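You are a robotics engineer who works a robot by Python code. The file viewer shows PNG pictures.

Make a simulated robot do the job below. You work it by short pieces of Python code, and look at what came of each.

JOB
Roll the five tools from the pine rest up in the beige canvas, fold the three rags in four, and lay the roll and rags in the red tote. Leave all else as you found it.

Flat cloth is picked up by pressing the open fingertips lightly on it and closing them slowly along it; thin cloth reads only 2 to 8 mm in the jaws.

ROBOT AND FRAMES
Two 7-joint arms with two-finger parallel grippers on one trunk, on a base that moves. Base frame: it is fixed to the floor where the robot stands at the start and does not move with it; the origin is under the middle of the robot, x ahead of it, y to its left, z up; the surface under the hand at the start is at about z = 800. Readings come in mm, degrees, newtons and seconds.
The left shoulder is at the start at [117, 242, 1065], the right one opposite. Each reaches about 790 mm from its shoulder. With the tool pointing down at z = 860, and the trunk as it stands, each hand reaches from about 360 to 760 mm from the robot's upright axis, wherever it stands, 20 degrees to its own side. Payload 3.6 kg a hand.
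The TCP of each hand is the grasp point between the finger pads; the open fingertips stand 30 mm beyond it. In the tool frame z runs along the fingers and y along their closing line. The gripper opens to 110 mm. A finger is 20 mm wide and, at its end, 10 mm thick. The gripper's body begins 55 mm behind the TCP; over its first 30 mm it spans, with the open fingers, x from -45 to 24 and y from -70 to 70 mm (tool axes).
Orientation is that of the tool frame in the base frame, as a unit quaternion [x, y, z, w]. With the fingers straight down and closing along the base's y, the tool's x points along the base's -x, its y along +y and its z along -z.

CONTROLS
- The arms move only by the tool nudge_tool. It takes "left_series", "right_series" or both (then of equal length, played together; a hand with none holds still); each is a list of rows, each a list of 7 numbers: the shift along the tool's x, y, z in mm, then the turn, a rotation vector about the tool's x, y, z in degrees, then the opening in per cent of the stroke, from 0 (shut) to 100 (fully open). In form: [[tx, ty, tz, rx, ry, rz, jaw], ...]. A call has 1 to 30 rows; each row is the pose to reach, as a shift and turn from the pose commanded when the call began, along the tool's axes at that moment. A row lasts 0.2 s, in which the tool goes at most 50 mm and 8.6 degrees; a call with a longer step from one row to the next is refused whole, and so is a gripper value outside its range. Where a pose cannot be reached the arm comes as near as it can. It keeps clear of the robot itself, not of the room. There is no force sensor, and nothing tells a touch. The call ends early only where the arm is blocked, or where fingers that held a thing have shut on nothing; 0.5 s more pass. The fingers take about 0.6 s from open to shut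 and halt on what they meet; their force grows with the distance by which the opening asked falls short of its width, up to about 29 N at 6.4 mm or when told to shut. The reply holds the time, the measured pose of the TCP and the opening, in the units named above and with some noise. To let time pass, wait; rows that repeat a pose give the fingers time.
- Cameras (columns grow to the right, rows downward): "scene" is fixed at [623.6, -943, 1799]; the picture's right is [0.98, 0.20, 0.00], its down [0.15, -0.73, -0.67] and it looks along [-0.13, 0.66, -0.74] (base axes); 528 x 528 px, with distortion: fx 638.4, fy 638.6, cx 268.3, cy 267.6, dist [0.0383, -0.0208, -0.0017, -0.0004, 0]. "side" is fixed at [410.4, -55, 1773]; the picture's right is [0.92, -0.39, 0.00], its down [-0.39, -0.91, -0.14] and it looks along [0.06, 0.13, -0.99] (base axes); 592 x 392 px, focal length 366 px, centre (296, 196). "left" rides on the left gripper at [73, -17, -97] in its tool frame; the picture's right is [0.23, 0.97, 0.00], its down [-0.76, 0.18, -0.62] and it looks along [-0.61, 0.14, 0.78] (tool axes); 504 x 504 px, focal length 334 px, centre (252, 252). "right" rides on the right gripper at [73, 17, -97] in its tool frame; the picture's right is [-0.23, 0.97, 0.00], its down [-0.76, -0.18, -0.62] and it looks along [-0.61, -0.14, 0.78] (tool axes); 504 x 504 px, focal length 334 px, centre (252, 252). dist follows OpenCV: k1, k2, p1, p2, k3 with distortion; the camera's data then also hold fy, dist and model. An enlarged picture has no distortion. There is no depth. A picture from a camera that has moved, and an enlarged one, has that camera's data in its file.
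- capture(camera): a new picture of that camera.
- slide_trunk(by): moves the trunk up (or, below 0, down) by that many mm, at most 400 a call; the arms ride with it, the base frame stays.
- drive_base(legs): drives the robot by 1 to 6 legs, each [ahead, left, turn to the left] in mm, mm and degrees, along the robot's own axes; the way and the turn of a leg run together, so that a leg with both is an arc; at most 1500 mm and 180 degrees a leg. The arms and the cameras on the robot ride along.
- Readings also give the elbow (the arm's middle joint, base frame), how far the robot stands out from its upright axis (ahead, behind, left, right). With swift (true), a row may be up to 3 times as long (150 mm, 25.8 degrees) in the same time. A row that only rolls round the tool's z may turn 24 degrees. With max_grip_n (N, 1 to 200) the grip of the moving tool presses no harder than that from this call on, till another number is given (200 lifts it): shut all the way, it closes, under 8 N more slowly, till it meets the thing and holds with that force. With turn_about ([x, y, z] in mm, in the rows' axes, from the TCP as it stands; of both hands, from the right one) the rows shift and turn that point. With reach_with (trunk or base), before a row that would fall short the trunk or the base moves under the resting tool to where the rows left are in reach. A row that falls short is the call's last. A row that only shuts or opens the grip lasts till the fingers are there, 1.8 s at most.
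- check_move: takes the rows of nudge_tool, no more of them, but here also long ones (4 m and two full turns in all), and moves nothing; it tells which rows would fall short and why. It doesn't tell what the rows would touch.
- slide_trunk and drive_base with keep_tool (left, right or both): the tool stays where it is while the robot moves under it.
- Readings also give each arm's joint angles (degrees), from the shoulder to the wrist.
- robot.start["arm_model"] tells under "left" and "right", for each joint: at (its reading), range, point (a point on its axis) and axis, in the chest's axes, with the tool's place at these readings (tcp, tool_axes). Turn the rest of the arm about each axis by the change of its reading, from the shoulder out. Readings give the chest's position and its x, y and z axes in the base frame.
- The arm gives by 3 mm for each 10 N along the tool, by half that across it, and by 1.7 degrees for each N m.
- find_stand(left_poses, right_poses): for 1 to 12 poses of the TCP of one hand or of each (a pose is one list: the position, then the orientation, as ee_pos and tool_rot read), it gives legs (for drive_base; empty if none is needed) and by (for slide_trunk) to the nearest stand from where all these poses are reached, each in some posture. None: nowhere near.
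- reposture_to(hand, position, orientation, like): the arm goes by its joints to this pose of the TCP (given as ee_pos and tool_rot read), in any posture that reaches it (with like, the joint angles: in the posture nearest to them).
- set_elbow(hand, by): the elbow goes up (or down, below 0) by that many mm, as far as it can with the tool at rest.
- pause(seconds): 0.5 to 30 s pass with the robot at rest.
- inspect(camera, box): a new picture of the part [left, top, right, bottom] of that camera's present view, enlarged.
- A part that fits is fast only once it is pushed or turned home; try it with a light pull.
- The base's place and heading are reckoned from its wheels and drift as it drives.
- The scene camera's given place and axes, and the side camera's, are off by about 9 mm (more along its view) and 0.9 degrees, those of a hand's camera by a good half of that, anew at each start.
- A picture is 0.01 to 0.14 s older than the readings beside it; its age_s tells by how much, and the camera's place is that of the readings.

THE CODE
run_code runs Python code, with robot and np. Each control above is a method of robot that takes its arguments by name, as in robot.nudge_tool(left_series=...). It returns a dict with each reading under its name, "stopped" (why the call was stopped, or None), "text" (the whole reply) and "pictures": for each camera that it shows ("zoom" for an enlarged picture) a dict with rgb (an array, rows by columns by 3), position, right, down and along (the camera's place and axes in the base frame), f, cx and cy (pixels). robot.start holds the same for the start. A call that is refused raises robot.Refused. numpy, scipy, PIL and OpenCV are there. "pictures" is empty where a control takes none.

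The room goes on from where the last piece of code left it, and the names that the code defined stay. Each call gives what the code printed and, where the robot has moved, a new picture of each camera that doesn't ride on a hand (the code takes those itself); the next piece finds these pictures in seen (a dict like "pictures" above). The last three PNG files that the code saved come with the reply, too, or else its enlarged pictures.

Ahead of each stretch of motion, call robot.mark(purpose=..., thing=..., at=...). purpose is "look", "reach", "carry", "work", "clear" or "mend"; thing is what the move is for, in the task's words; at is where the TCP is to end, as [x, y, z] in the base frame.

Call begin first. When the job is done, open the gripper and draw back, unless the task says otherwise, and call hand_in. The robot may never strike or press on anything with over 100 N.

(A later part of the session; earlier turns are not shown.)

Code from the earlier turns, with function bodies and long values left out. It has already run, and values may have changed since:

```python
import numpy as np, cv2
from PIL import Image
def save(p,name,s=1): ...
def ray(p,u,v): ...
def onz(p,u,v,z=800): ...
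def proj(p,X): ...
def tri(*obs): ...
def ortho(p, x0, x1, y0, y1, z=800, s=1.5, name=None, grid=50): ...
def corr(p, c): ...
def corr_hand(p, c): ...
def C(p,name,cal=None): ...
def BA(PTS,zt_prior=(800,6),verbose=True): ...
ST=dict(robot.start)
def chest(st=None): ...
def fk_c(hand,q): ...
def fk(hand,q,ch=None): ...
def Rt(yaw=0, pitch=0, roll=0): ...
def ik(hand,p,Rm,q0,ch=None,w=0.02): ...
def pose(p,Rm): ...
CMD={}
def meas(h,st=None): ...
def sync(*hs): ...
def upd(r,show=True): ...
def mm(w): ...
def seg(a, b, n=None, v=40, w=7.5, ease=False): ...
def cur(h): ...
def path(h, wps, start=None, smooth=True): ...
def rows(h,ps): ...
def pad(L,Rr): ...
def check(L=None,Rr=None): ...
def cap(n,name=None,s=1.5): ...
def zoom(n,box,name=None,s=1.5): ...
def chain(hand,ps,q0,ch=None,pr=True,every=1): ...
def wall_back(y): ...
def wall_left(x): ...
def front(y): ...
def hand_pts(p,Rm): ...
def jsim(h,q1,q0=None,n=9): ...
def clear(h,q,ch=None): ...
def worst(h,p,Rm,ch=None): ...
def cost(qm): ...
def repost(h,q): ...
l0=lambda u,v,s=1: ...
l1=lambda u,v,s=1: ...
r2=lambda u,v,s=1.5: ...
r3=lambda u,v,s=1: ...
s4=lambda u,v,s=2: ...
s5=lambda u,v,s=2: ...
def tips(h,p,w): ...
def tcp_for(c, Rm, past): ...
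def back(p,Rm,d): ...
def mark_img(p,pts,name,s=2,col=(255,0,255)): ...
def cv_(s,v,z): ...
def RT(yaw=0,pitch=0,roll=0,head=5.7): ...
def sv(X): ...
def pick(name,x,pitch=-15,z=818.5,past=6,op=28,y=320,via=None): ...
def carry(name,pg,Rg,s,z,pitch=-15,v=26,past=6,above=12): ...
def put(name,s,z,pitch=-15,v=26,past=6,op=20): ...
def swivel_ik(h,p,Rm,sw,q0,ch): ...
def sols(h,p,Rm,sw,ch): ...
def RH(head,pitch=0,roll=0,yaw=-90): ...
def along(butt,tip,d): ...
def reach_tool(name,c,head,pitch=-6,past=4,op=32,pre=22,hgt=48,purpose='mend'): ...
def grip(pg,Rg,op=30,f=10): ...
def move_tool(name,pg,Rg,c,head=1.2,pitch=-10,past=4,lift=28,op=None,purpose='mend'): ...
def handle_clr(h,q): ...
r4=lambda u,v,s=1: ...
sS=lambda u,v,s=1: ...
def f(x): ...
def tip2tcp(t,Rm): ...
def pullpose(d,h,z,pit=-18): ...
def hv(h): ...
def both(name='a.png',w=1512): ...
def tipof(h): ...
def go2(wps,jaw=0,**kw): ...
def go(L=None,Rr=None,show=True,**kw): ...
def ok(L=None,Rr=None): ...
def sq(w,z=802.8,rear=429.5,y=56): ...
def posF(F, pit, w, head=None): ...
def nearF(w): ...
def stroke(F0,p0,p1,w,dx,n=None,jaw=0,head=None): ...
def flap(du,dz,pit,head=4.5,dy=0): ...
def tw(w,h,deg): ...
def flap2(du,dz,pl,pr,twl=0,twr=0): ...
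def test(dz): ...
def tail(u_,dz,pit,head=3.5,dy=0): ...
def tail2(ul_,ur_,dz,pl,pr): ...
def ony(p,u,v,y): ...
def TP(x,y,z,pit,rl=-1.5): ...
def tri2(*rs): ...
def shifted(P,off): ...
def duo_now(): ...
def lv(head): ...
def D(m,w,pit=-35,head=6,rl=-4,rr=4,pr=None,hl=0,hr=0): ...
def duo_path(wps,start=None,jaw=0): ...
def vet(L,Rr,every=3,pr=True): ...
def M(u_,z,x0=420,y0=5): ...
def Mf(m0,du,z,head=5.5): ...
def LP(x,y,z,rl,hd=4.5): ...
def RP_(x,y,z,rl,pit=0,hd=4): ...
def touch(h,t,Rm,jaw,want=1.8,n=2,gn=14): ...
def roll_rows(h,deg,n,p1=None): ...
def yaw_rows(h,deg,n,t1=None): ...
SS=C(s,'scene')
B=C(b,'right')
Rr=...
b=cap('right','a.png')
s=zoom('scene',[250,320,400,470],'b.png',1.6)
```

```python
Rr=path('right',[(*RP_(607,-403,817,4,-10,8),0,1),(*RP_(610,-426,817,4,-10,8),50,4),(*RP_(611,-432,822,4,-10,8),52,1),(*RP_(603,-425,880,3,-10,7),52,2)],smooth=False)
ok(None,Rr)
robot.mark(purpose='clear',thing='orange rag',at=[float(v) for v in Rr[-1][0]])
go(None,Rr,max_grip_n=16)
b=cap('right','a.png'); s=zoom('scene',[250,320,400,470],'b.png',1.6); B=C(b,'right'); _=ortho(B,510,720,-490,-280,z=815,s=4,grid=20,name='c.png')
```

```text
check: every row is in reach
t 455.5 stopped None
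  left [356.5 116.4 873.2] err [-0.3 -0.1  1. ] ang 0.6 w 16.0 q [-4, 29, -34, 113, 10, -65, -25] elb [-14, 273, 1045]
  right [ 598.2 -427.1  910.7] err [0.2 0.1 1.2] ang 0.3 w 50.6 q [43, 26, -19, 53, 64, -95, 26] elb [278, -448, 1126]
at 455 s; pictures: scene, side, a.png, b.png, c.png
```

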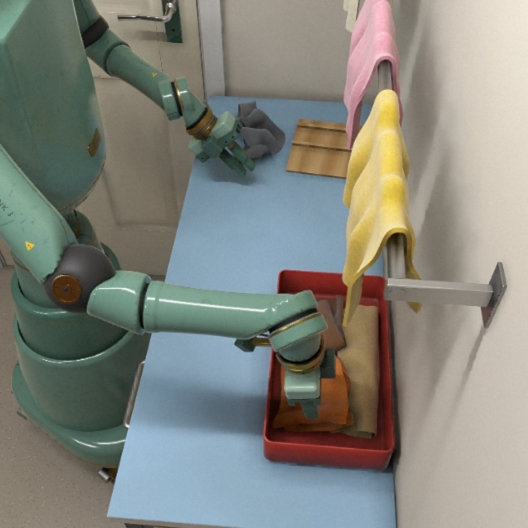

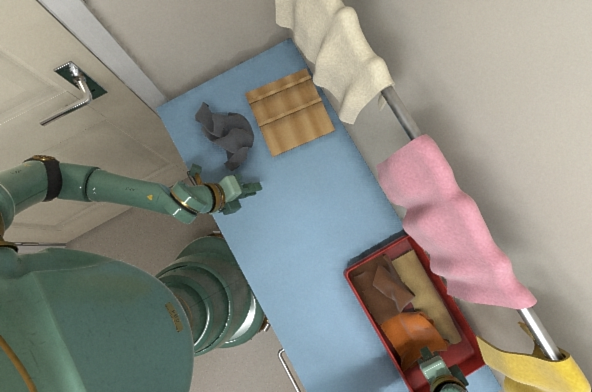

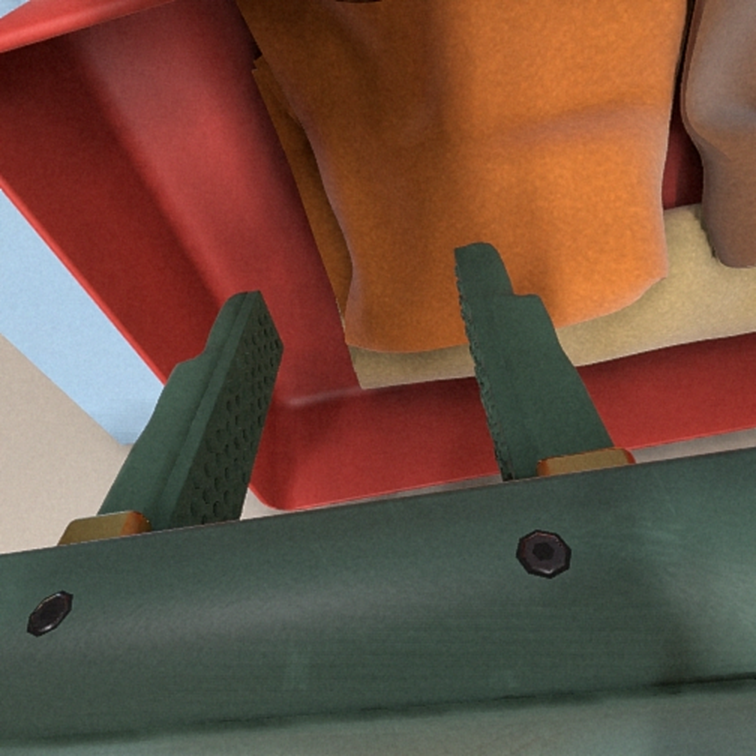

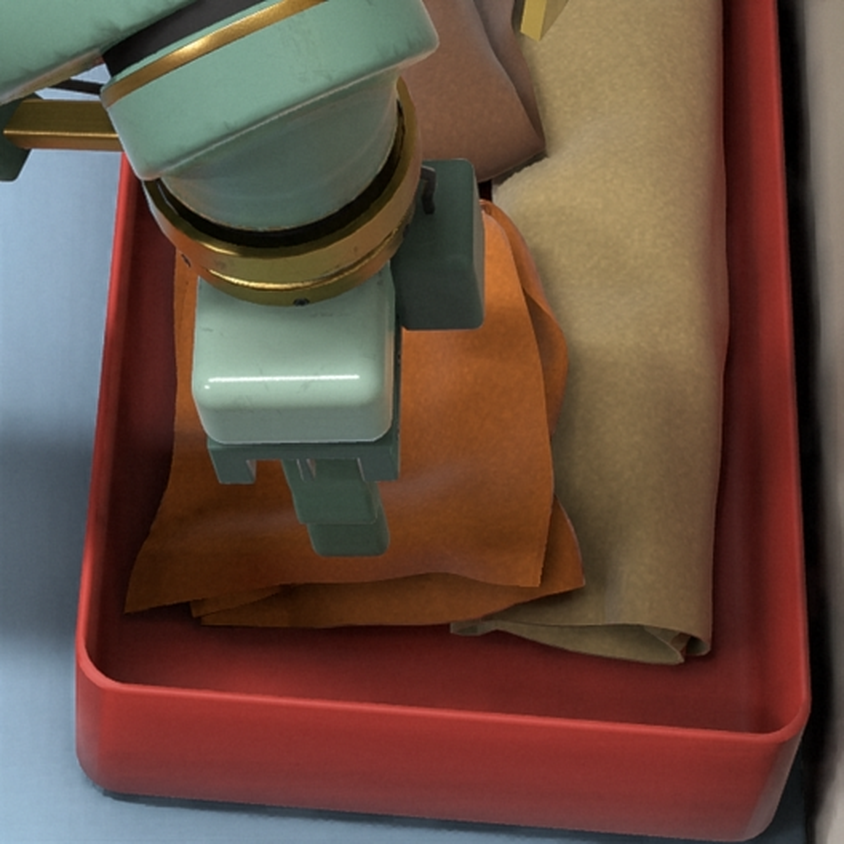

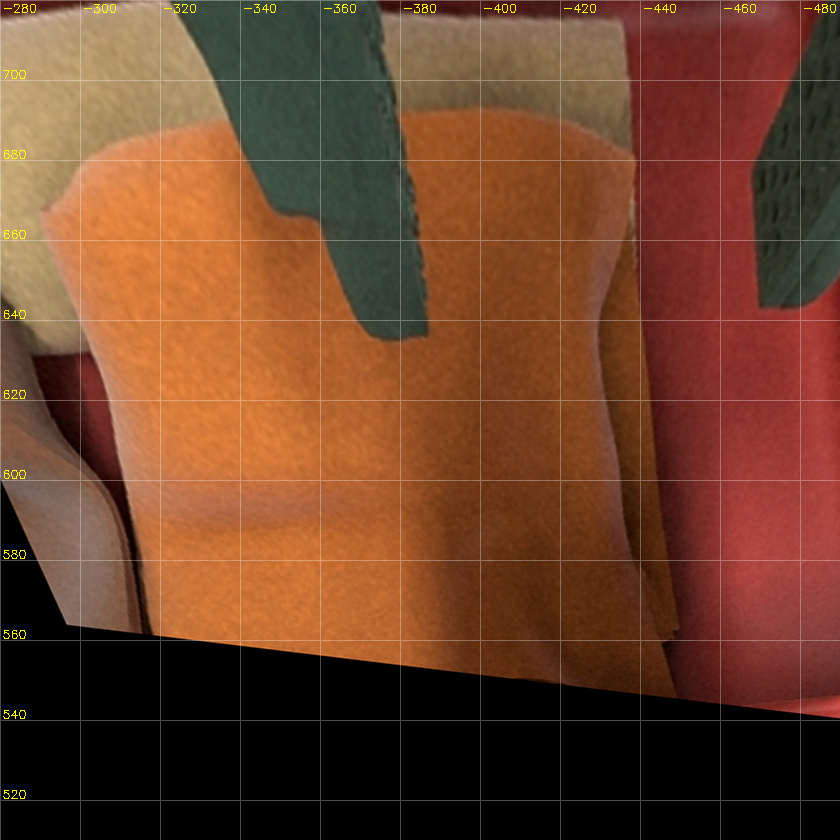

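```python
Rr=path('right',[(*RP_(580,-350,895,1,-6,6),40,3),(*RP_(543,-236,868,-2,0,5),32,5)])
vet(None,Rr,every=4)
robot.mark(purpose='mend',thing='brown rag',at=[543,-232,842])
go(None,Rr,max_grip_n=14)
b=cap('right','a.png'); B=C(b,'right'); _=ortho(B,500,670,-340,-150,z=814,s=5,grid=10,name='c.png')
s=zoom('scene',[255,280,405,470],'b.png',1.6)
```

```text
[591, -402, 915] e0.0 [42, 24, -20, 58, 64, -100, 32] elb [276, -440, 1120] wr [564, -413, 1102]
[563, -304, 914] e0.0 [41, 16, -25, 64, 63, -112, 51] elb [276, -393, 1103] wr [551, -305, 1104]
[543, -235, 898] e0.0 [42, 8, -29, 60, 59, -115, 59] elb [279, -347, 1100] wr [542, -228, 1088]
right max|q6| 115 max q4 65
check: every row is in reach
t 457.5 stopped None
  left [356.5 116.3 873.3] err [-0.3 -0.2  1.1] ang 0.6 w 16.0 q [-4, 29, -34, 113, 10, -65, -25] elb [-14, 273, 1045]
  right [ 542.  -234.4  899. ] err [-0.9  0.6  1. ] ang 0.2 w 33.6 q [42, 8, -30, 61, 60, -115, 60] elb [278, -349, 1101]
at 457 s; pictures: scene, side, a.png, c.png, b.png
```

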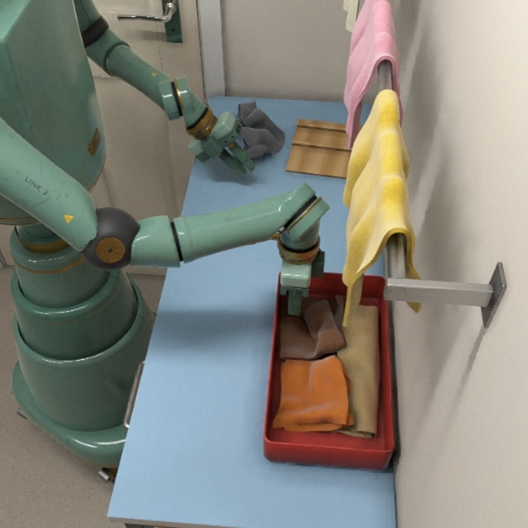

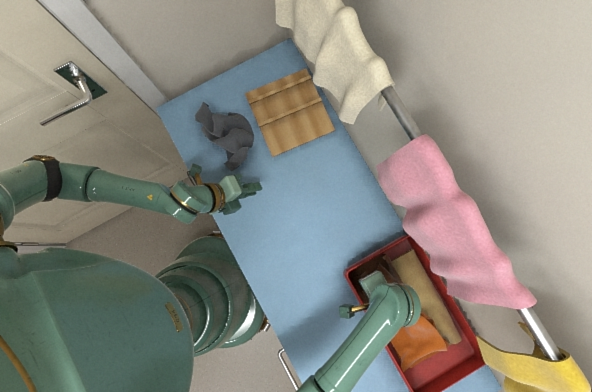

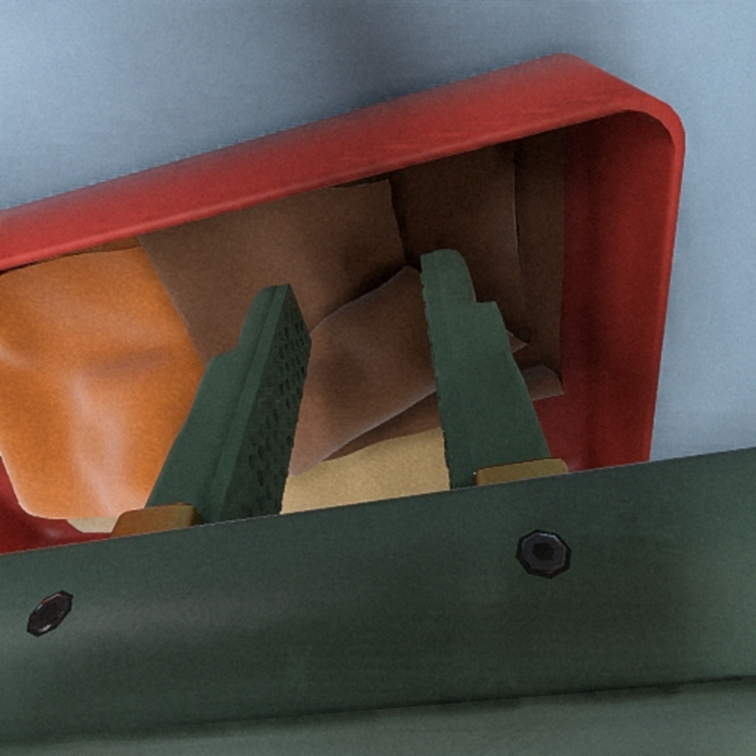

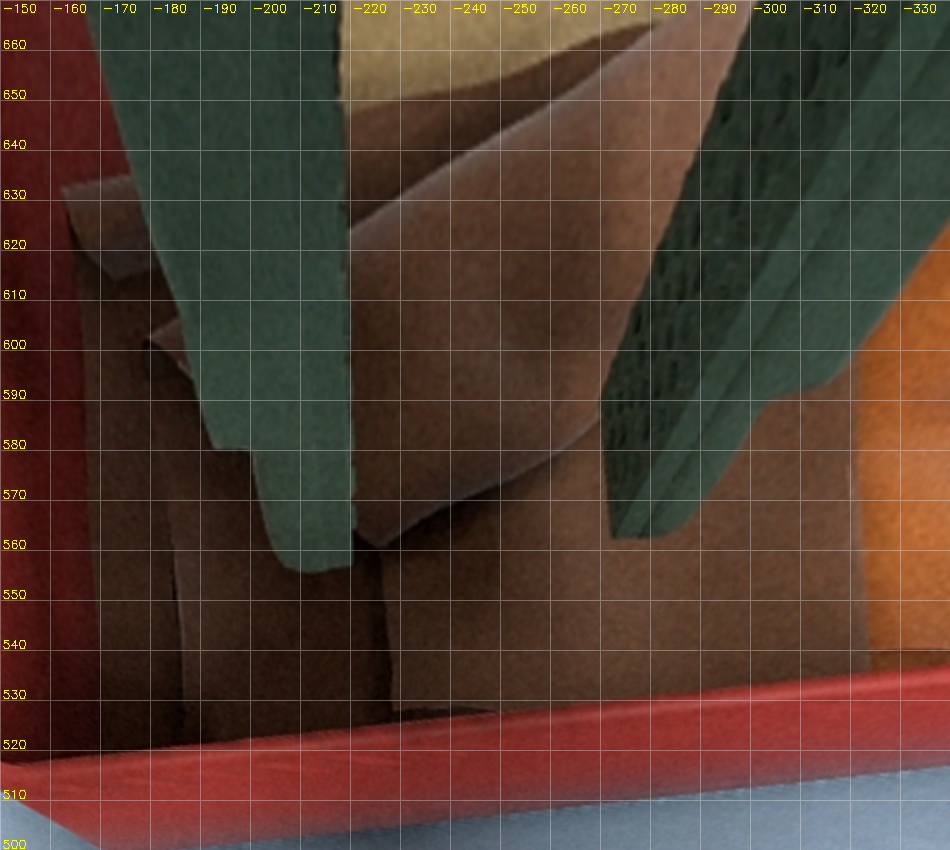

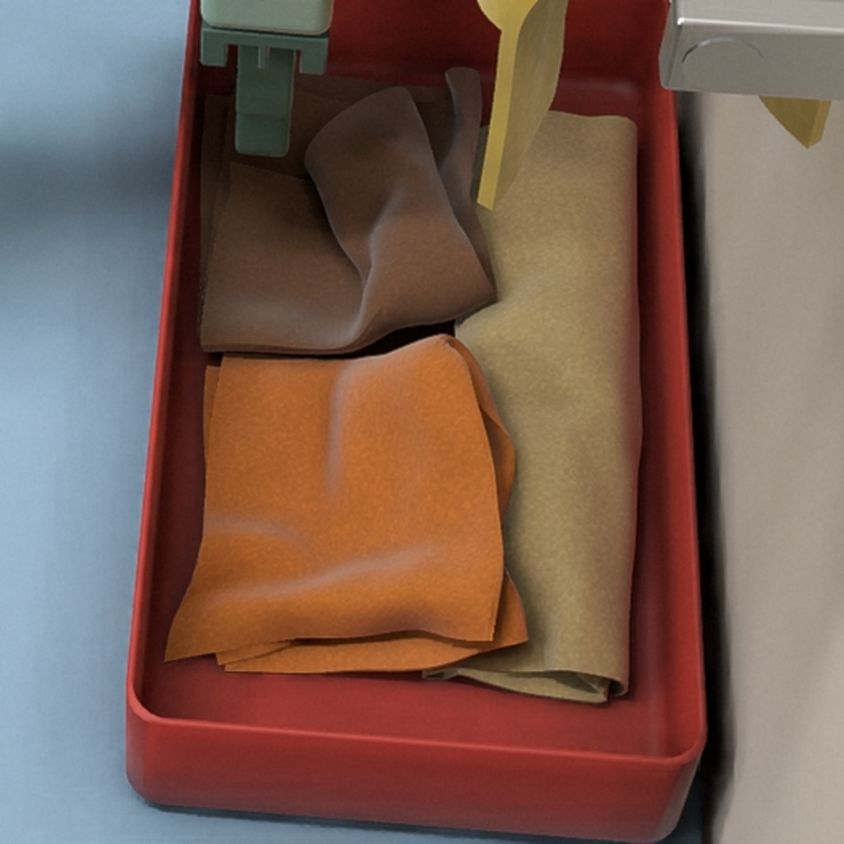

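```python
RF=RH(5,0,-2,0)
tF=np.array([542,-239,811.])
Rr=path('right',[(tip2tcp(tF+[0,0,14],RF),RF,34,2),(tip2tcp(tF,RF),RF,34,2)],smooth=False)
go(None,Rr,max_grip_n=14)
ez=meas('right')[0][2]-CMD['right'][0][2]; print('ez',ez)
b=cap('right','a.png')
```

```text
t 458.7 stopped None
  left [356.4 116.3 873.3] err [-0.4 -0.2  1.1] ang 0.6 w 16.0 q [-4, 29, -34, 113, 10, -65, -25] elb [-14, 273, 1045]
  right [ 541.1 -238.3  841.8] err [-0.8 -0.3  0.8] ang 0.1 w 33.6 q [43, 7, -33, 48, 54, -98, 50] elb [281, -339, 1103]
ez 0.8182751894270268
at 459 s; pictures: scene, side, a.png
```

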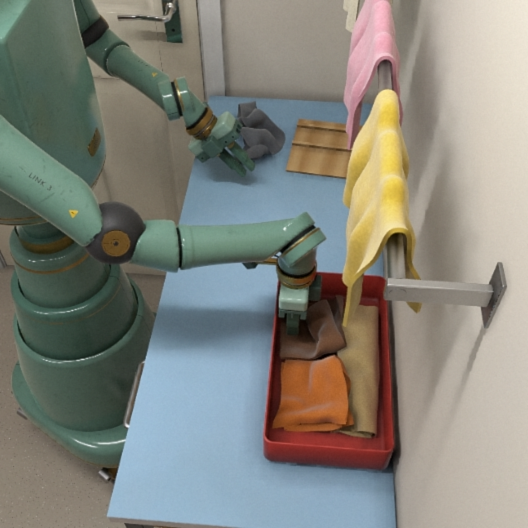

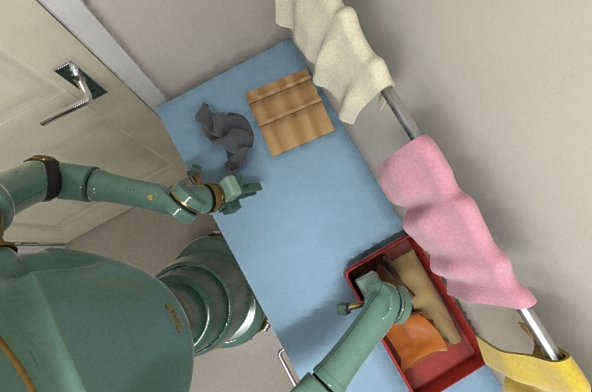

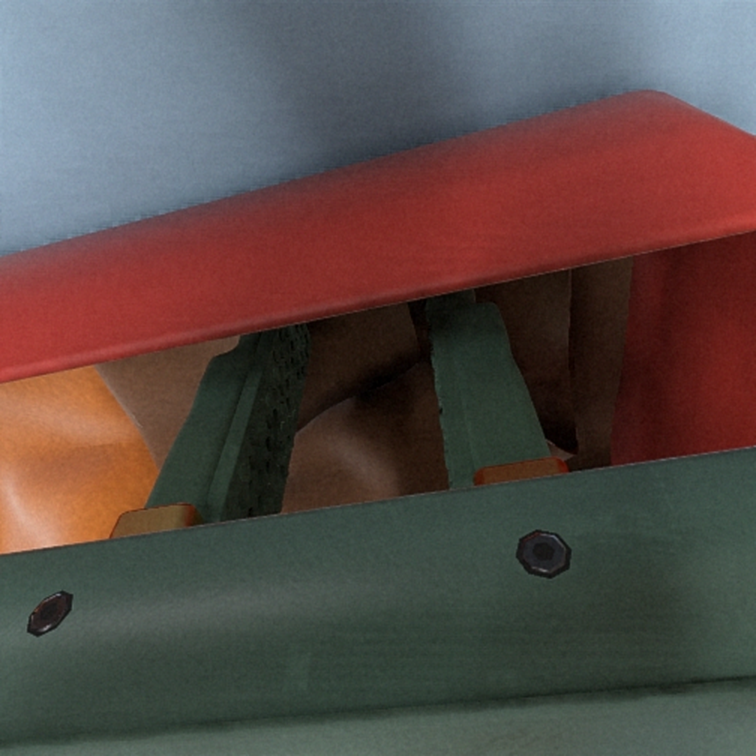

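```python
tF=np.array([542,-239,808.5])
Rr=path('right',[(tip2tcp(tF,RF),RF,34,1)],smooth=False)
go(None,Rr,max_grip_n=14,show=False)
ez=meas('right')[0][2]-CMD['right'][0][2]; print('ez',ez)
tF[2]+=min(0.5,max(-2,ez-1.8))
Rr=path('right',[(tip2tcp(tF+15*lv(5),RF),RF,0,8),(None,None,0,2),(tip2tcp(tF+22*lv(5)+[0,0,22],RF),RF,0,3)],smooth=False)
go(None,Rr,max_grip_n=14)
b=cap('right','a.png'); s=zoom('scene',[265,280,365,380],'b.png',1.6); s2=zoom('side',[335,235,435,335],'c.png',1.6)
```

```text
ez 1.4182751894270496
t 462.1 stopped None
  left [356.4 116.4 873.4] err [-0.4 -0.1  1.2] ang 0.6 w 16.0 q [-4, 29, -34, 113, 10, -65, -25] elb [-14, 273, 1045]
  right [ 539.3 -215.9  861.8] err [-0.7  0.1  1.7] ang 0.1 w 1.9 q [42, 5, -32, 52, 54, -104, 55] elb [280, -330, 1103]
at 462 s; pictures: scene, side, a.png, b.png, c.png
```

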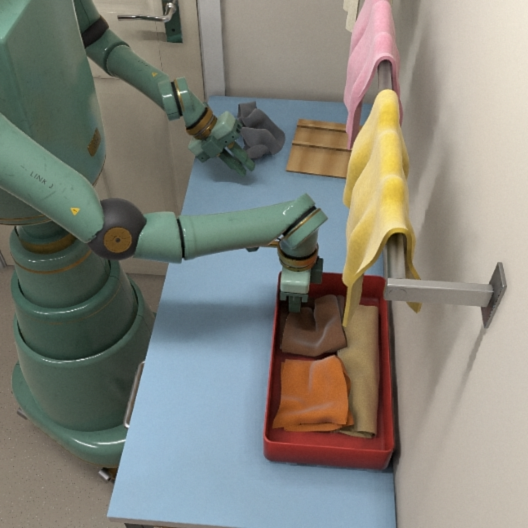

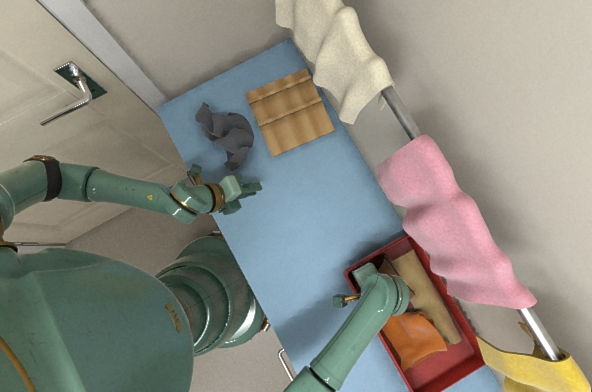

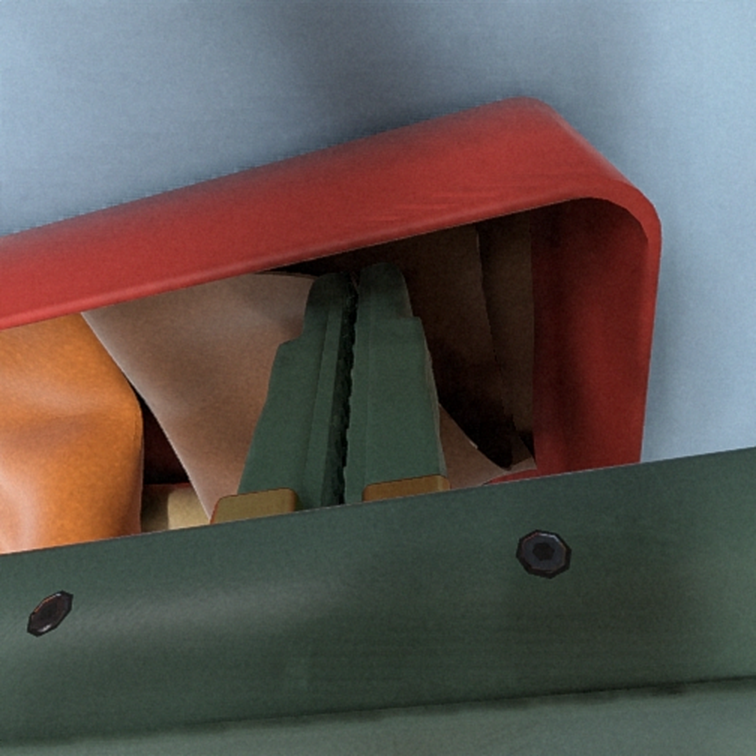

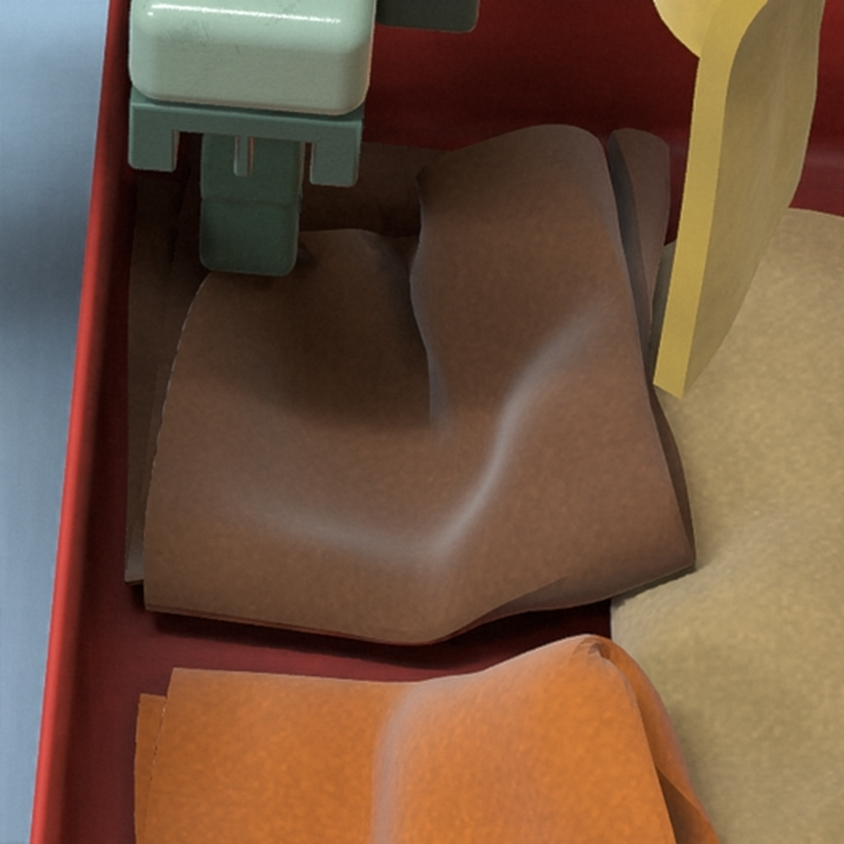

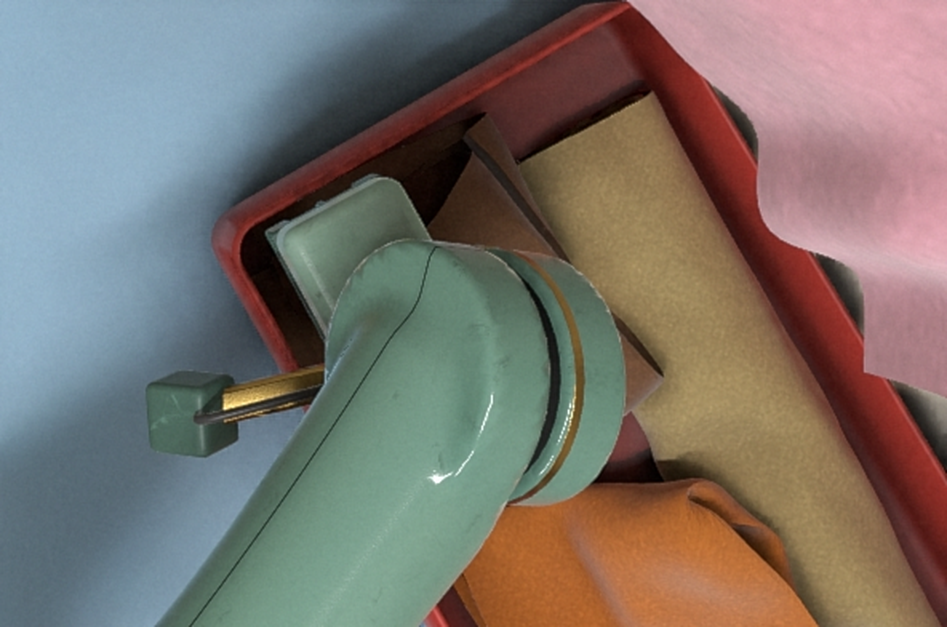

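```python
Rr=path('right',[(*RP_(528,-205,842,-2,0,5),0,2),(*RP_(528,-204,826,-2,0,5),0,2)])
go(None,Rr,max_grip_n=14)
b=cap('right','a.png'); s=zoom('scene',[265,280,365,380],'b.png',1.6); s2=zoom('side',[335,235,435,335],'c.png',1.6)
```

```text
t 463.3 stopped None
  left [356.5 116.4 873.3] err [-0.3 -0.1  1.1] ang 0.6 w 16.0 q [-4, 29, -34, 113, 10, -65, -25] elb [-14, 273, 1045]
  right [ 527.  -203.3  856.7] err [-0.9 -0.3  0.7] ang 0.1 w 1.9 q [41, 4, -33, 54, 54, -105, 58] elb [272, -327, 1095]
at 463 s; pictures: scene, side, a.png, b.png, c.png
```

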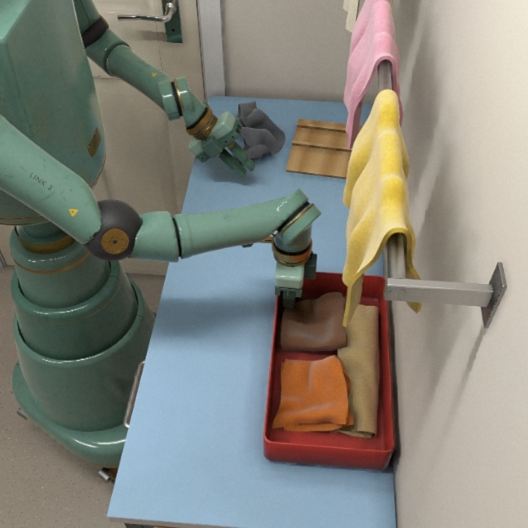

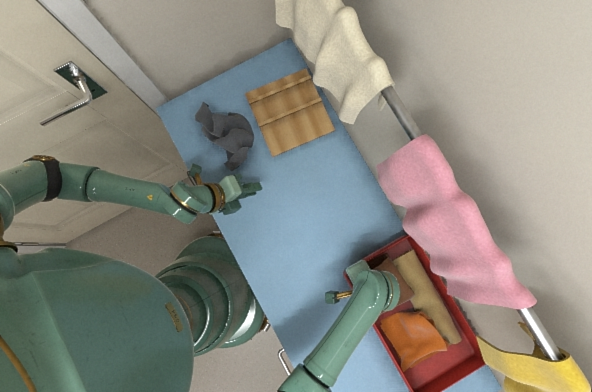

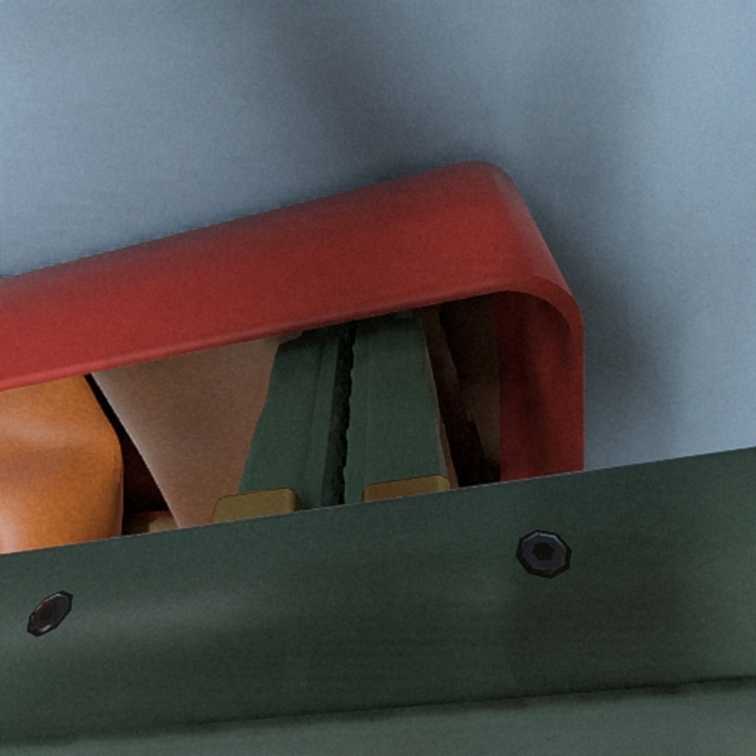

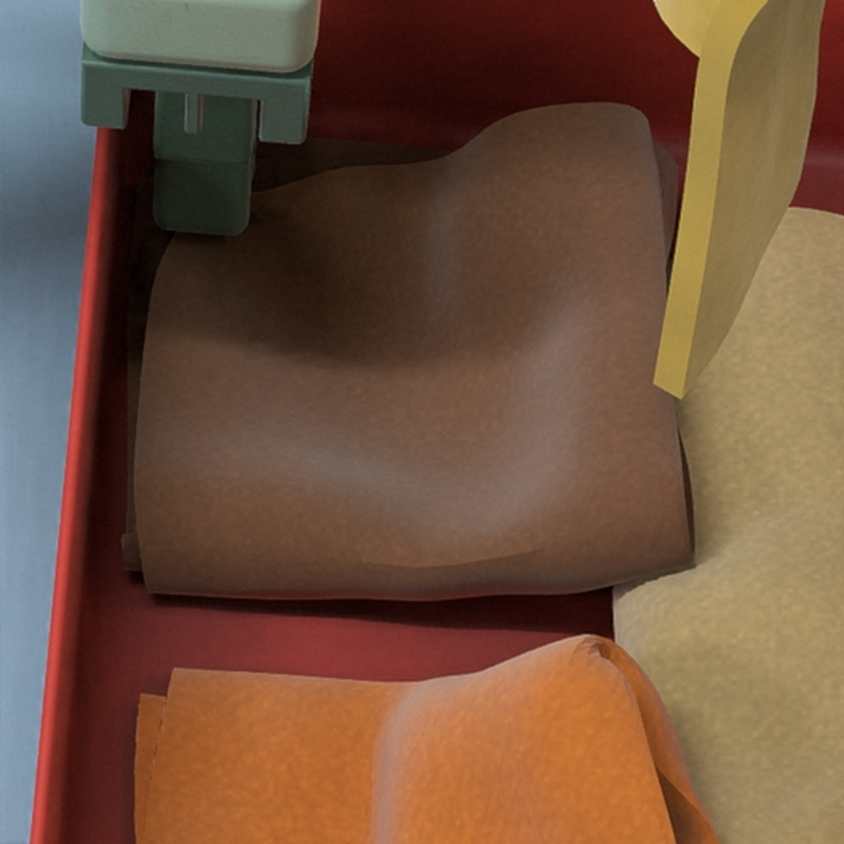

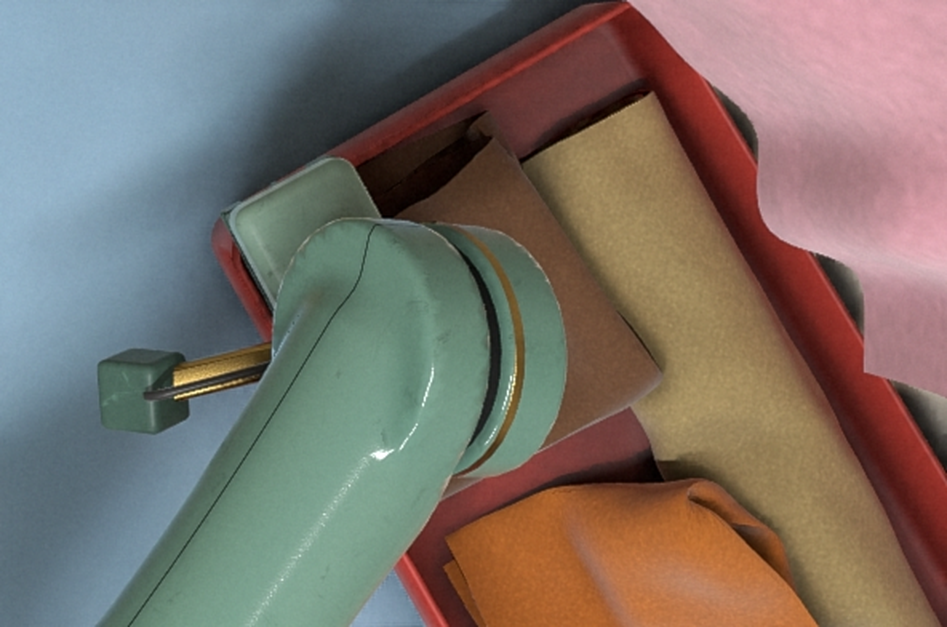

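```python
Rr=path('right',[(*RP_(530,-205,818,-2,0,5),0,1),(*RP_(530,-198,818,-2,0,5),19,3),(*RP_(532,-200,850,-2,0,5),20,2),(*RP_(520,-215,905,0,-4,5),22,2)],smooth=False)
ok(None,Rr)
robot.mark(purpose='clear',thing='brown rag',at=[float(v) for v in Rr[-1][0]])
go(None,Rr,max_grip_n=14)
b=cap('right','a.png'); s=zoom('scene',[265,275,365,375],'b.png',1.6)
s2=zoom('side',[170,70,290,190],'c.png',2)
```

```text
check: every row is in reach
t 465.4 stopped None
  left [356.4 116.4 873.3] err [-0.4 -0.1  1.1] ang 0.6 w 16.0 q [-4, 29, -34, 113, 10, -65, -25] elb [-14, 273, 1045]
  right [ 516.9 -215.3  936.3] err [-1.  -0.1  1.4] ang 0.2 w 21.8 q [36, 9, -27, 79, 64, -126, 71] elb [254, -356, 1080]
at 465 s; pictures: scene, side, a.png, b.png, c.png
```

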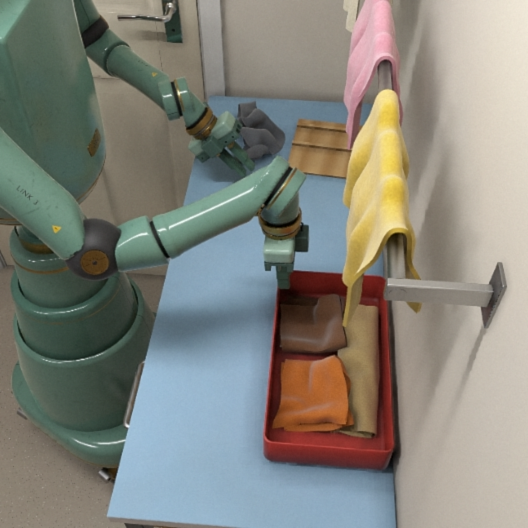

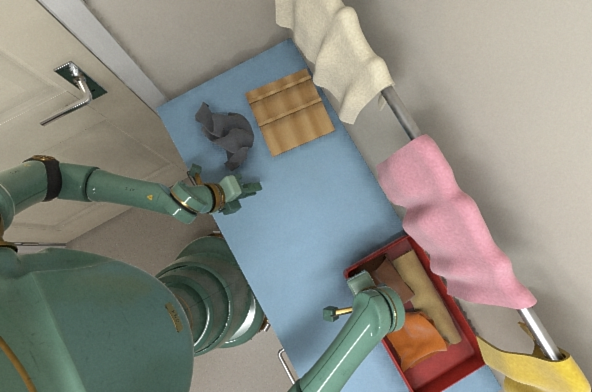

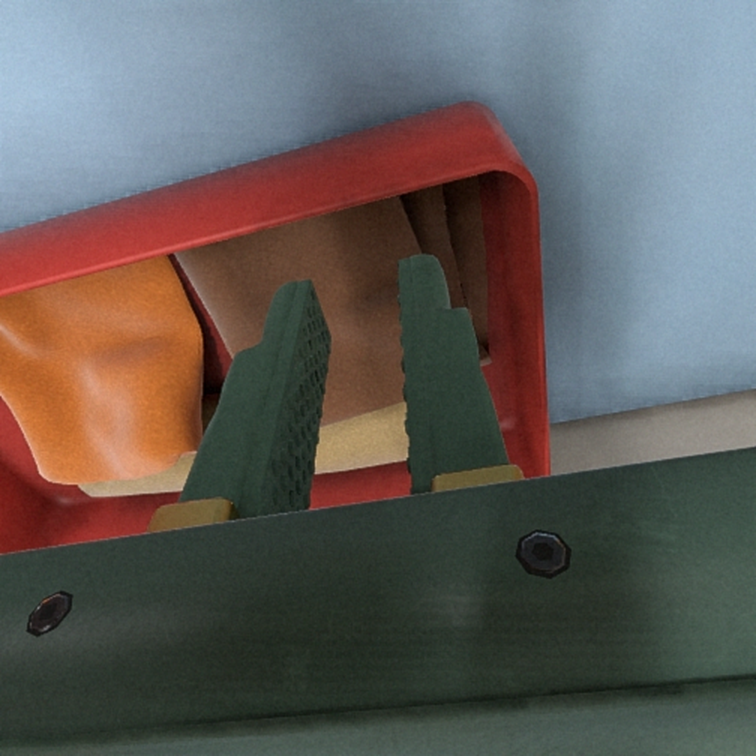

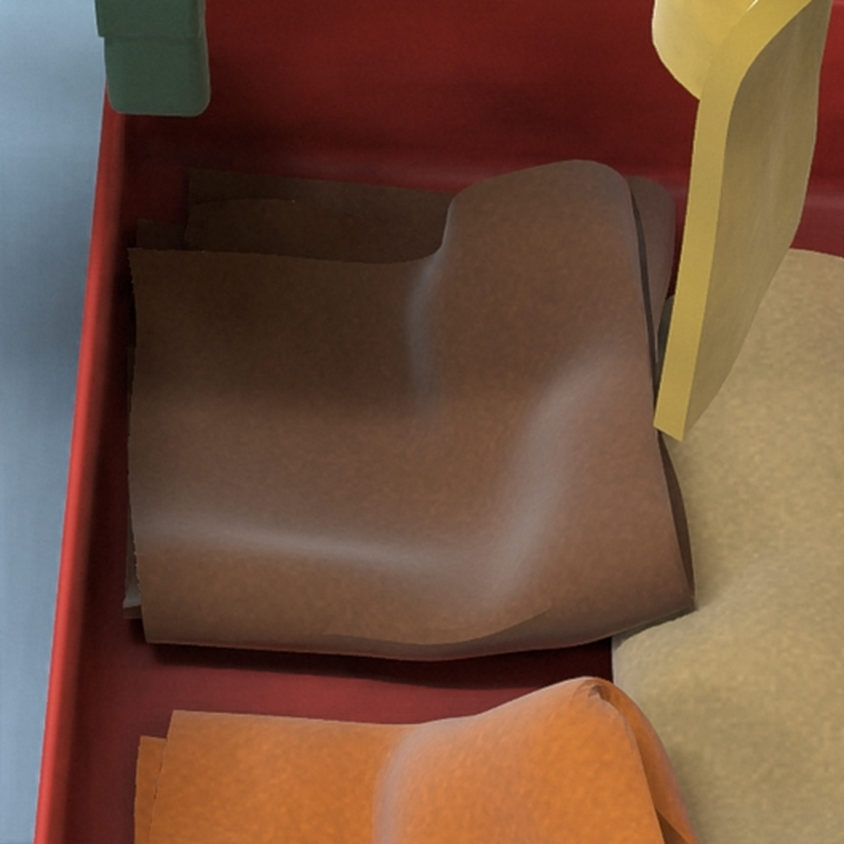

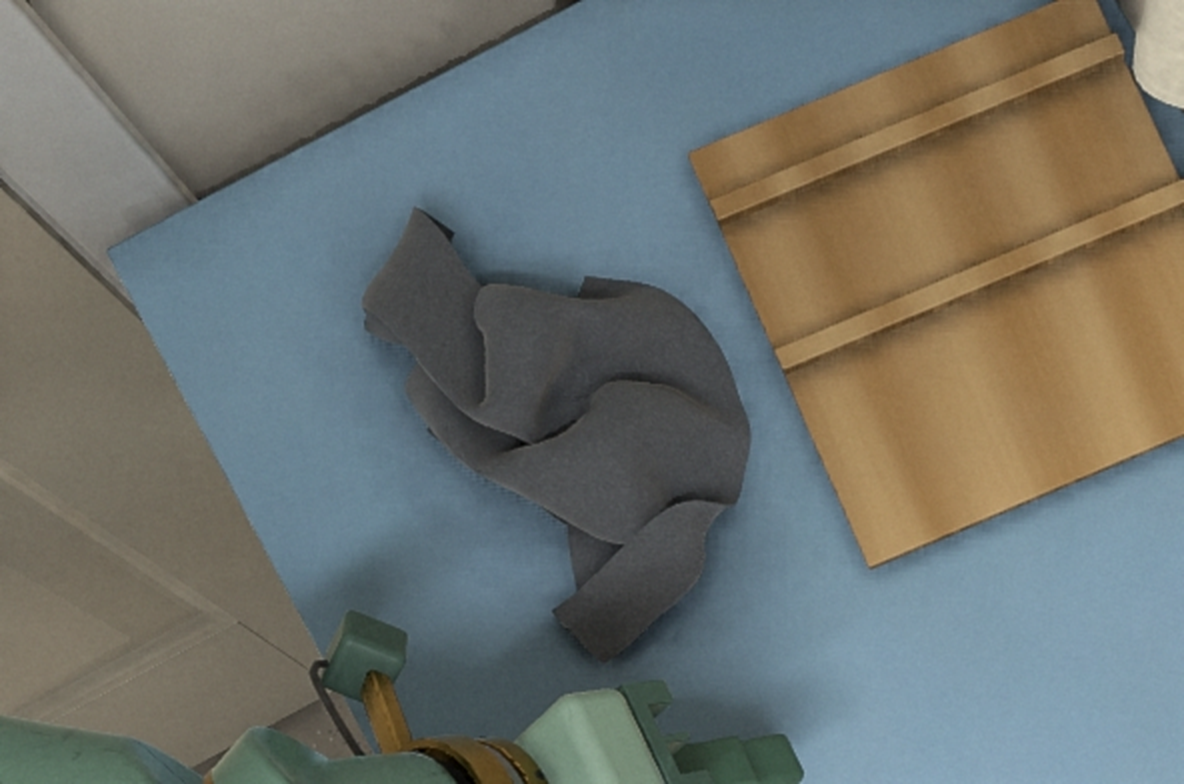

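```python
def bright(p,name,s=1.6,g=.6):
    im=(255*(p['rgb']/255.)**g).clip(0,255).astype(np.uint8)
    I=Image.fromarray(im); I.resize((int(I.width*s),int(I.height*s)),Image.LANCZOS).save(name)
G2=zoom('side',[180,92,270,182]); bright(G2,'a.png',2.2)
GS=zoom('scene',[222,92,298,168]); bright(GS,'b.png',1.9)
o=ortho(C(G2,'side'),260,460,180,450,z=812,s=3.6,grid=20)
Image.fromarray((255*(o/255.)**.6).astype(np.uint8)).save('c.png')
```

```text
at 465 s; pictures: a.png, b.png, c.png
```

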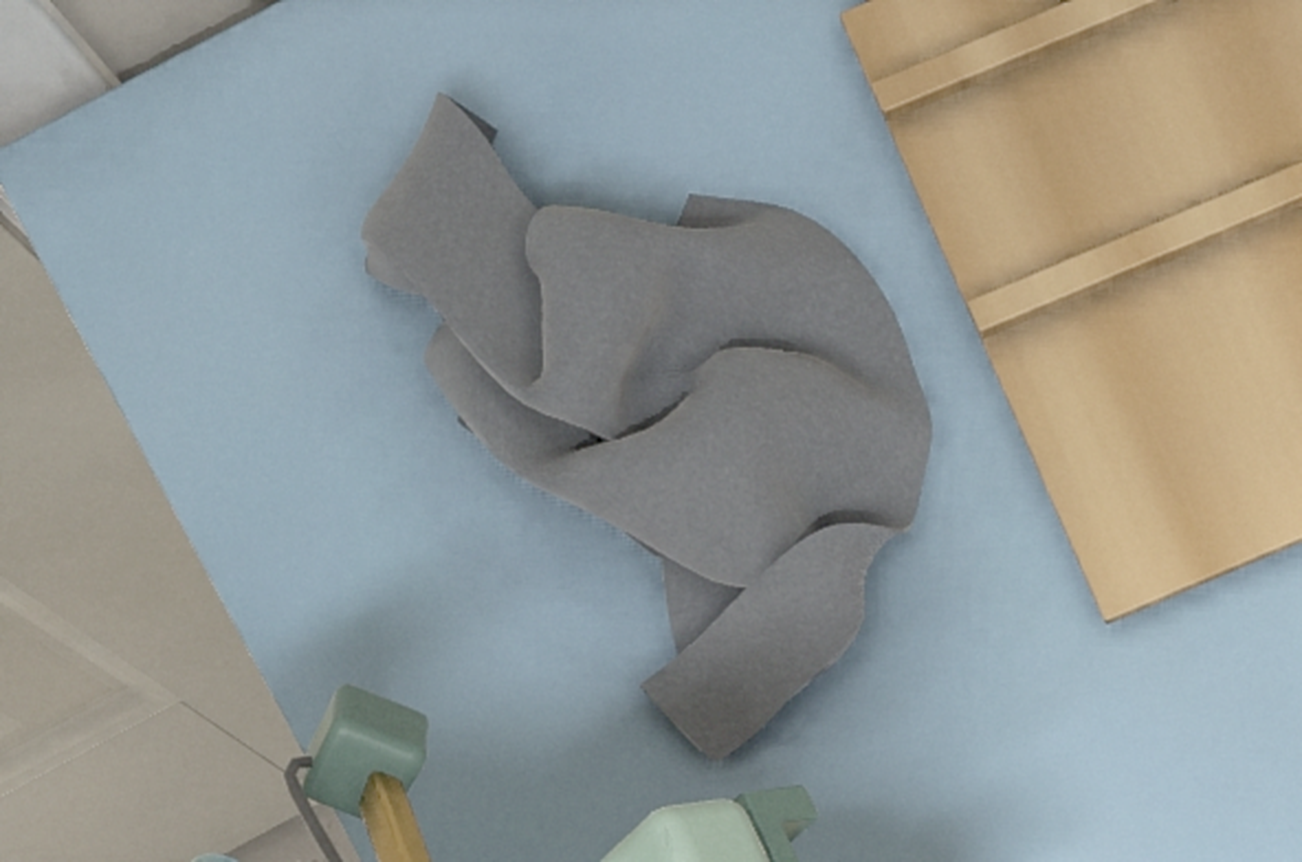

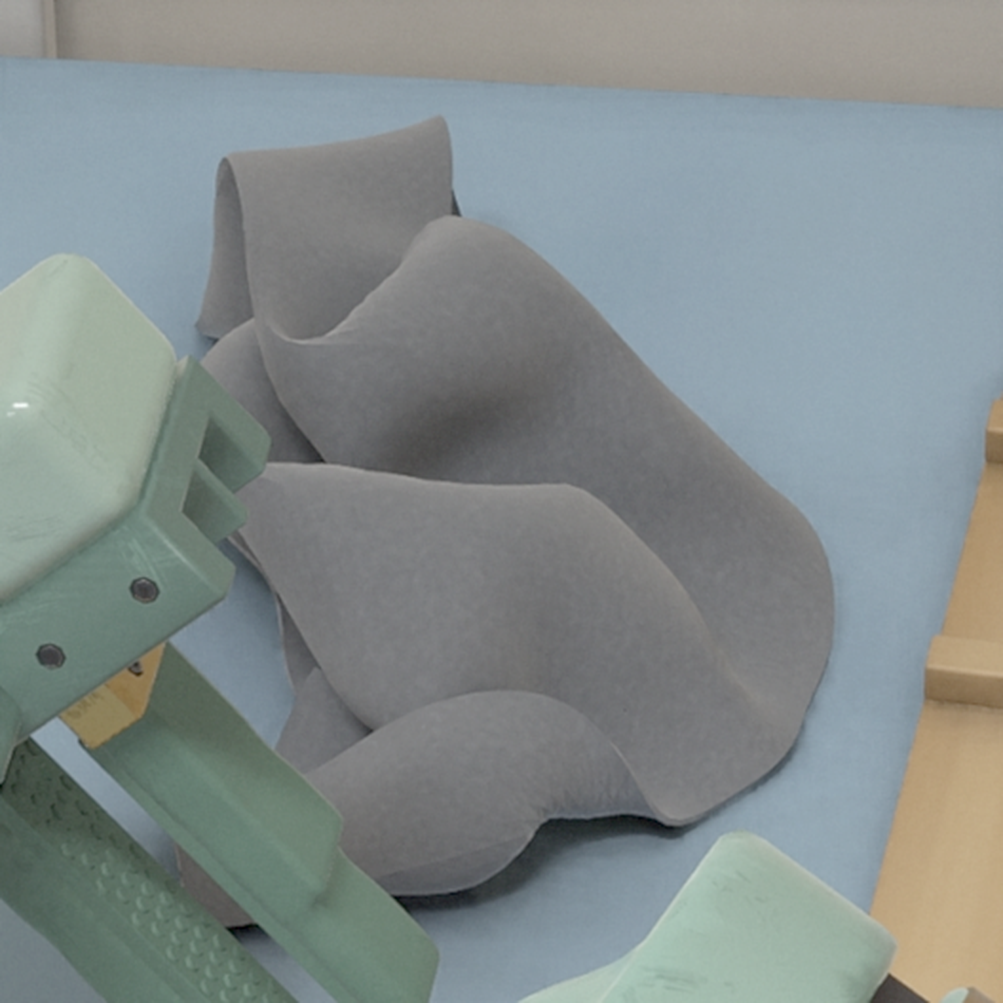

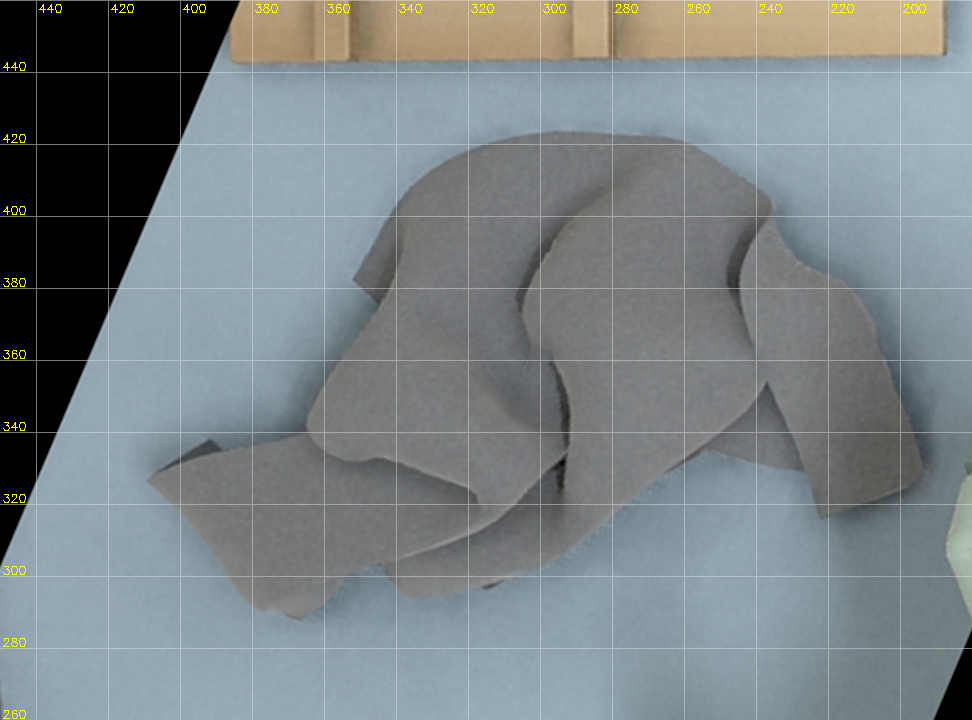

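```python
So=zoom('scene',[170,110,390,330])
SG=C(G2,'side');SO=C(So,'scene');GSC=C(GS,'scene')
print('corner',tri2((SG,641/2.2,687/2.2),(SO,233/1.5,152/1.5)))
print('fold',tri2((SG,718/2.2,760/2.2),(SO,240/1.5,189/1.5)))
print('fold b',tri2((SG,718/2.2,760/2.2),(GSC,225/1.9,928/1.9)))
print('cross',tri2((SG,745/2.2,588/2.2),(GSC,378/1.9,730/1.9)))
print('arch',tri2((SG,830/2.2,525/2.2),(GSC,505/1.9,690/1.9)))
print('edge end',tri2((SG,908/2.2,528/2.2),(GSC,680/1.9,825/1.9)))
print('loop',tri2((SG,440/2.2,93/2.2),(GSC,441/1.9,116/1.9)),tri2((SG,363/2.2,235/2.2),(GSC,224/1.9,157/1.9)))
print(ST['left_joint angles'],chest()[0])
```

```text
corner (array([315.9, 222. , 810.1]), [0.1, 0.1])
fold (array([326.9, 195.7, 801.9]), [0.8, 0.8])
fold b (array([329.6, 196.3, 802.2]), [2.0, 2.0])
cross (array([353.4, 233.7, 821.1]), [1.1, 1.1])
arch (array([379.4, 237.1, 831.7]), [4.4, 4.4])
edge end (array([405.1, 237.8, 803.7]), [1.9, 1.9])
loop (array([329.8, 396.9, 836.4]), [0.8, 0.8]) (array([295.8, 361.4, 847.2]), [0.5, 0.5])
[-4.5, 28.7, -34.5, 112.9, 10.1, -65.2, -24.6] [  17.9 -102.9 1328. ]
at 465 s; pictures: 914_zoom.png
```

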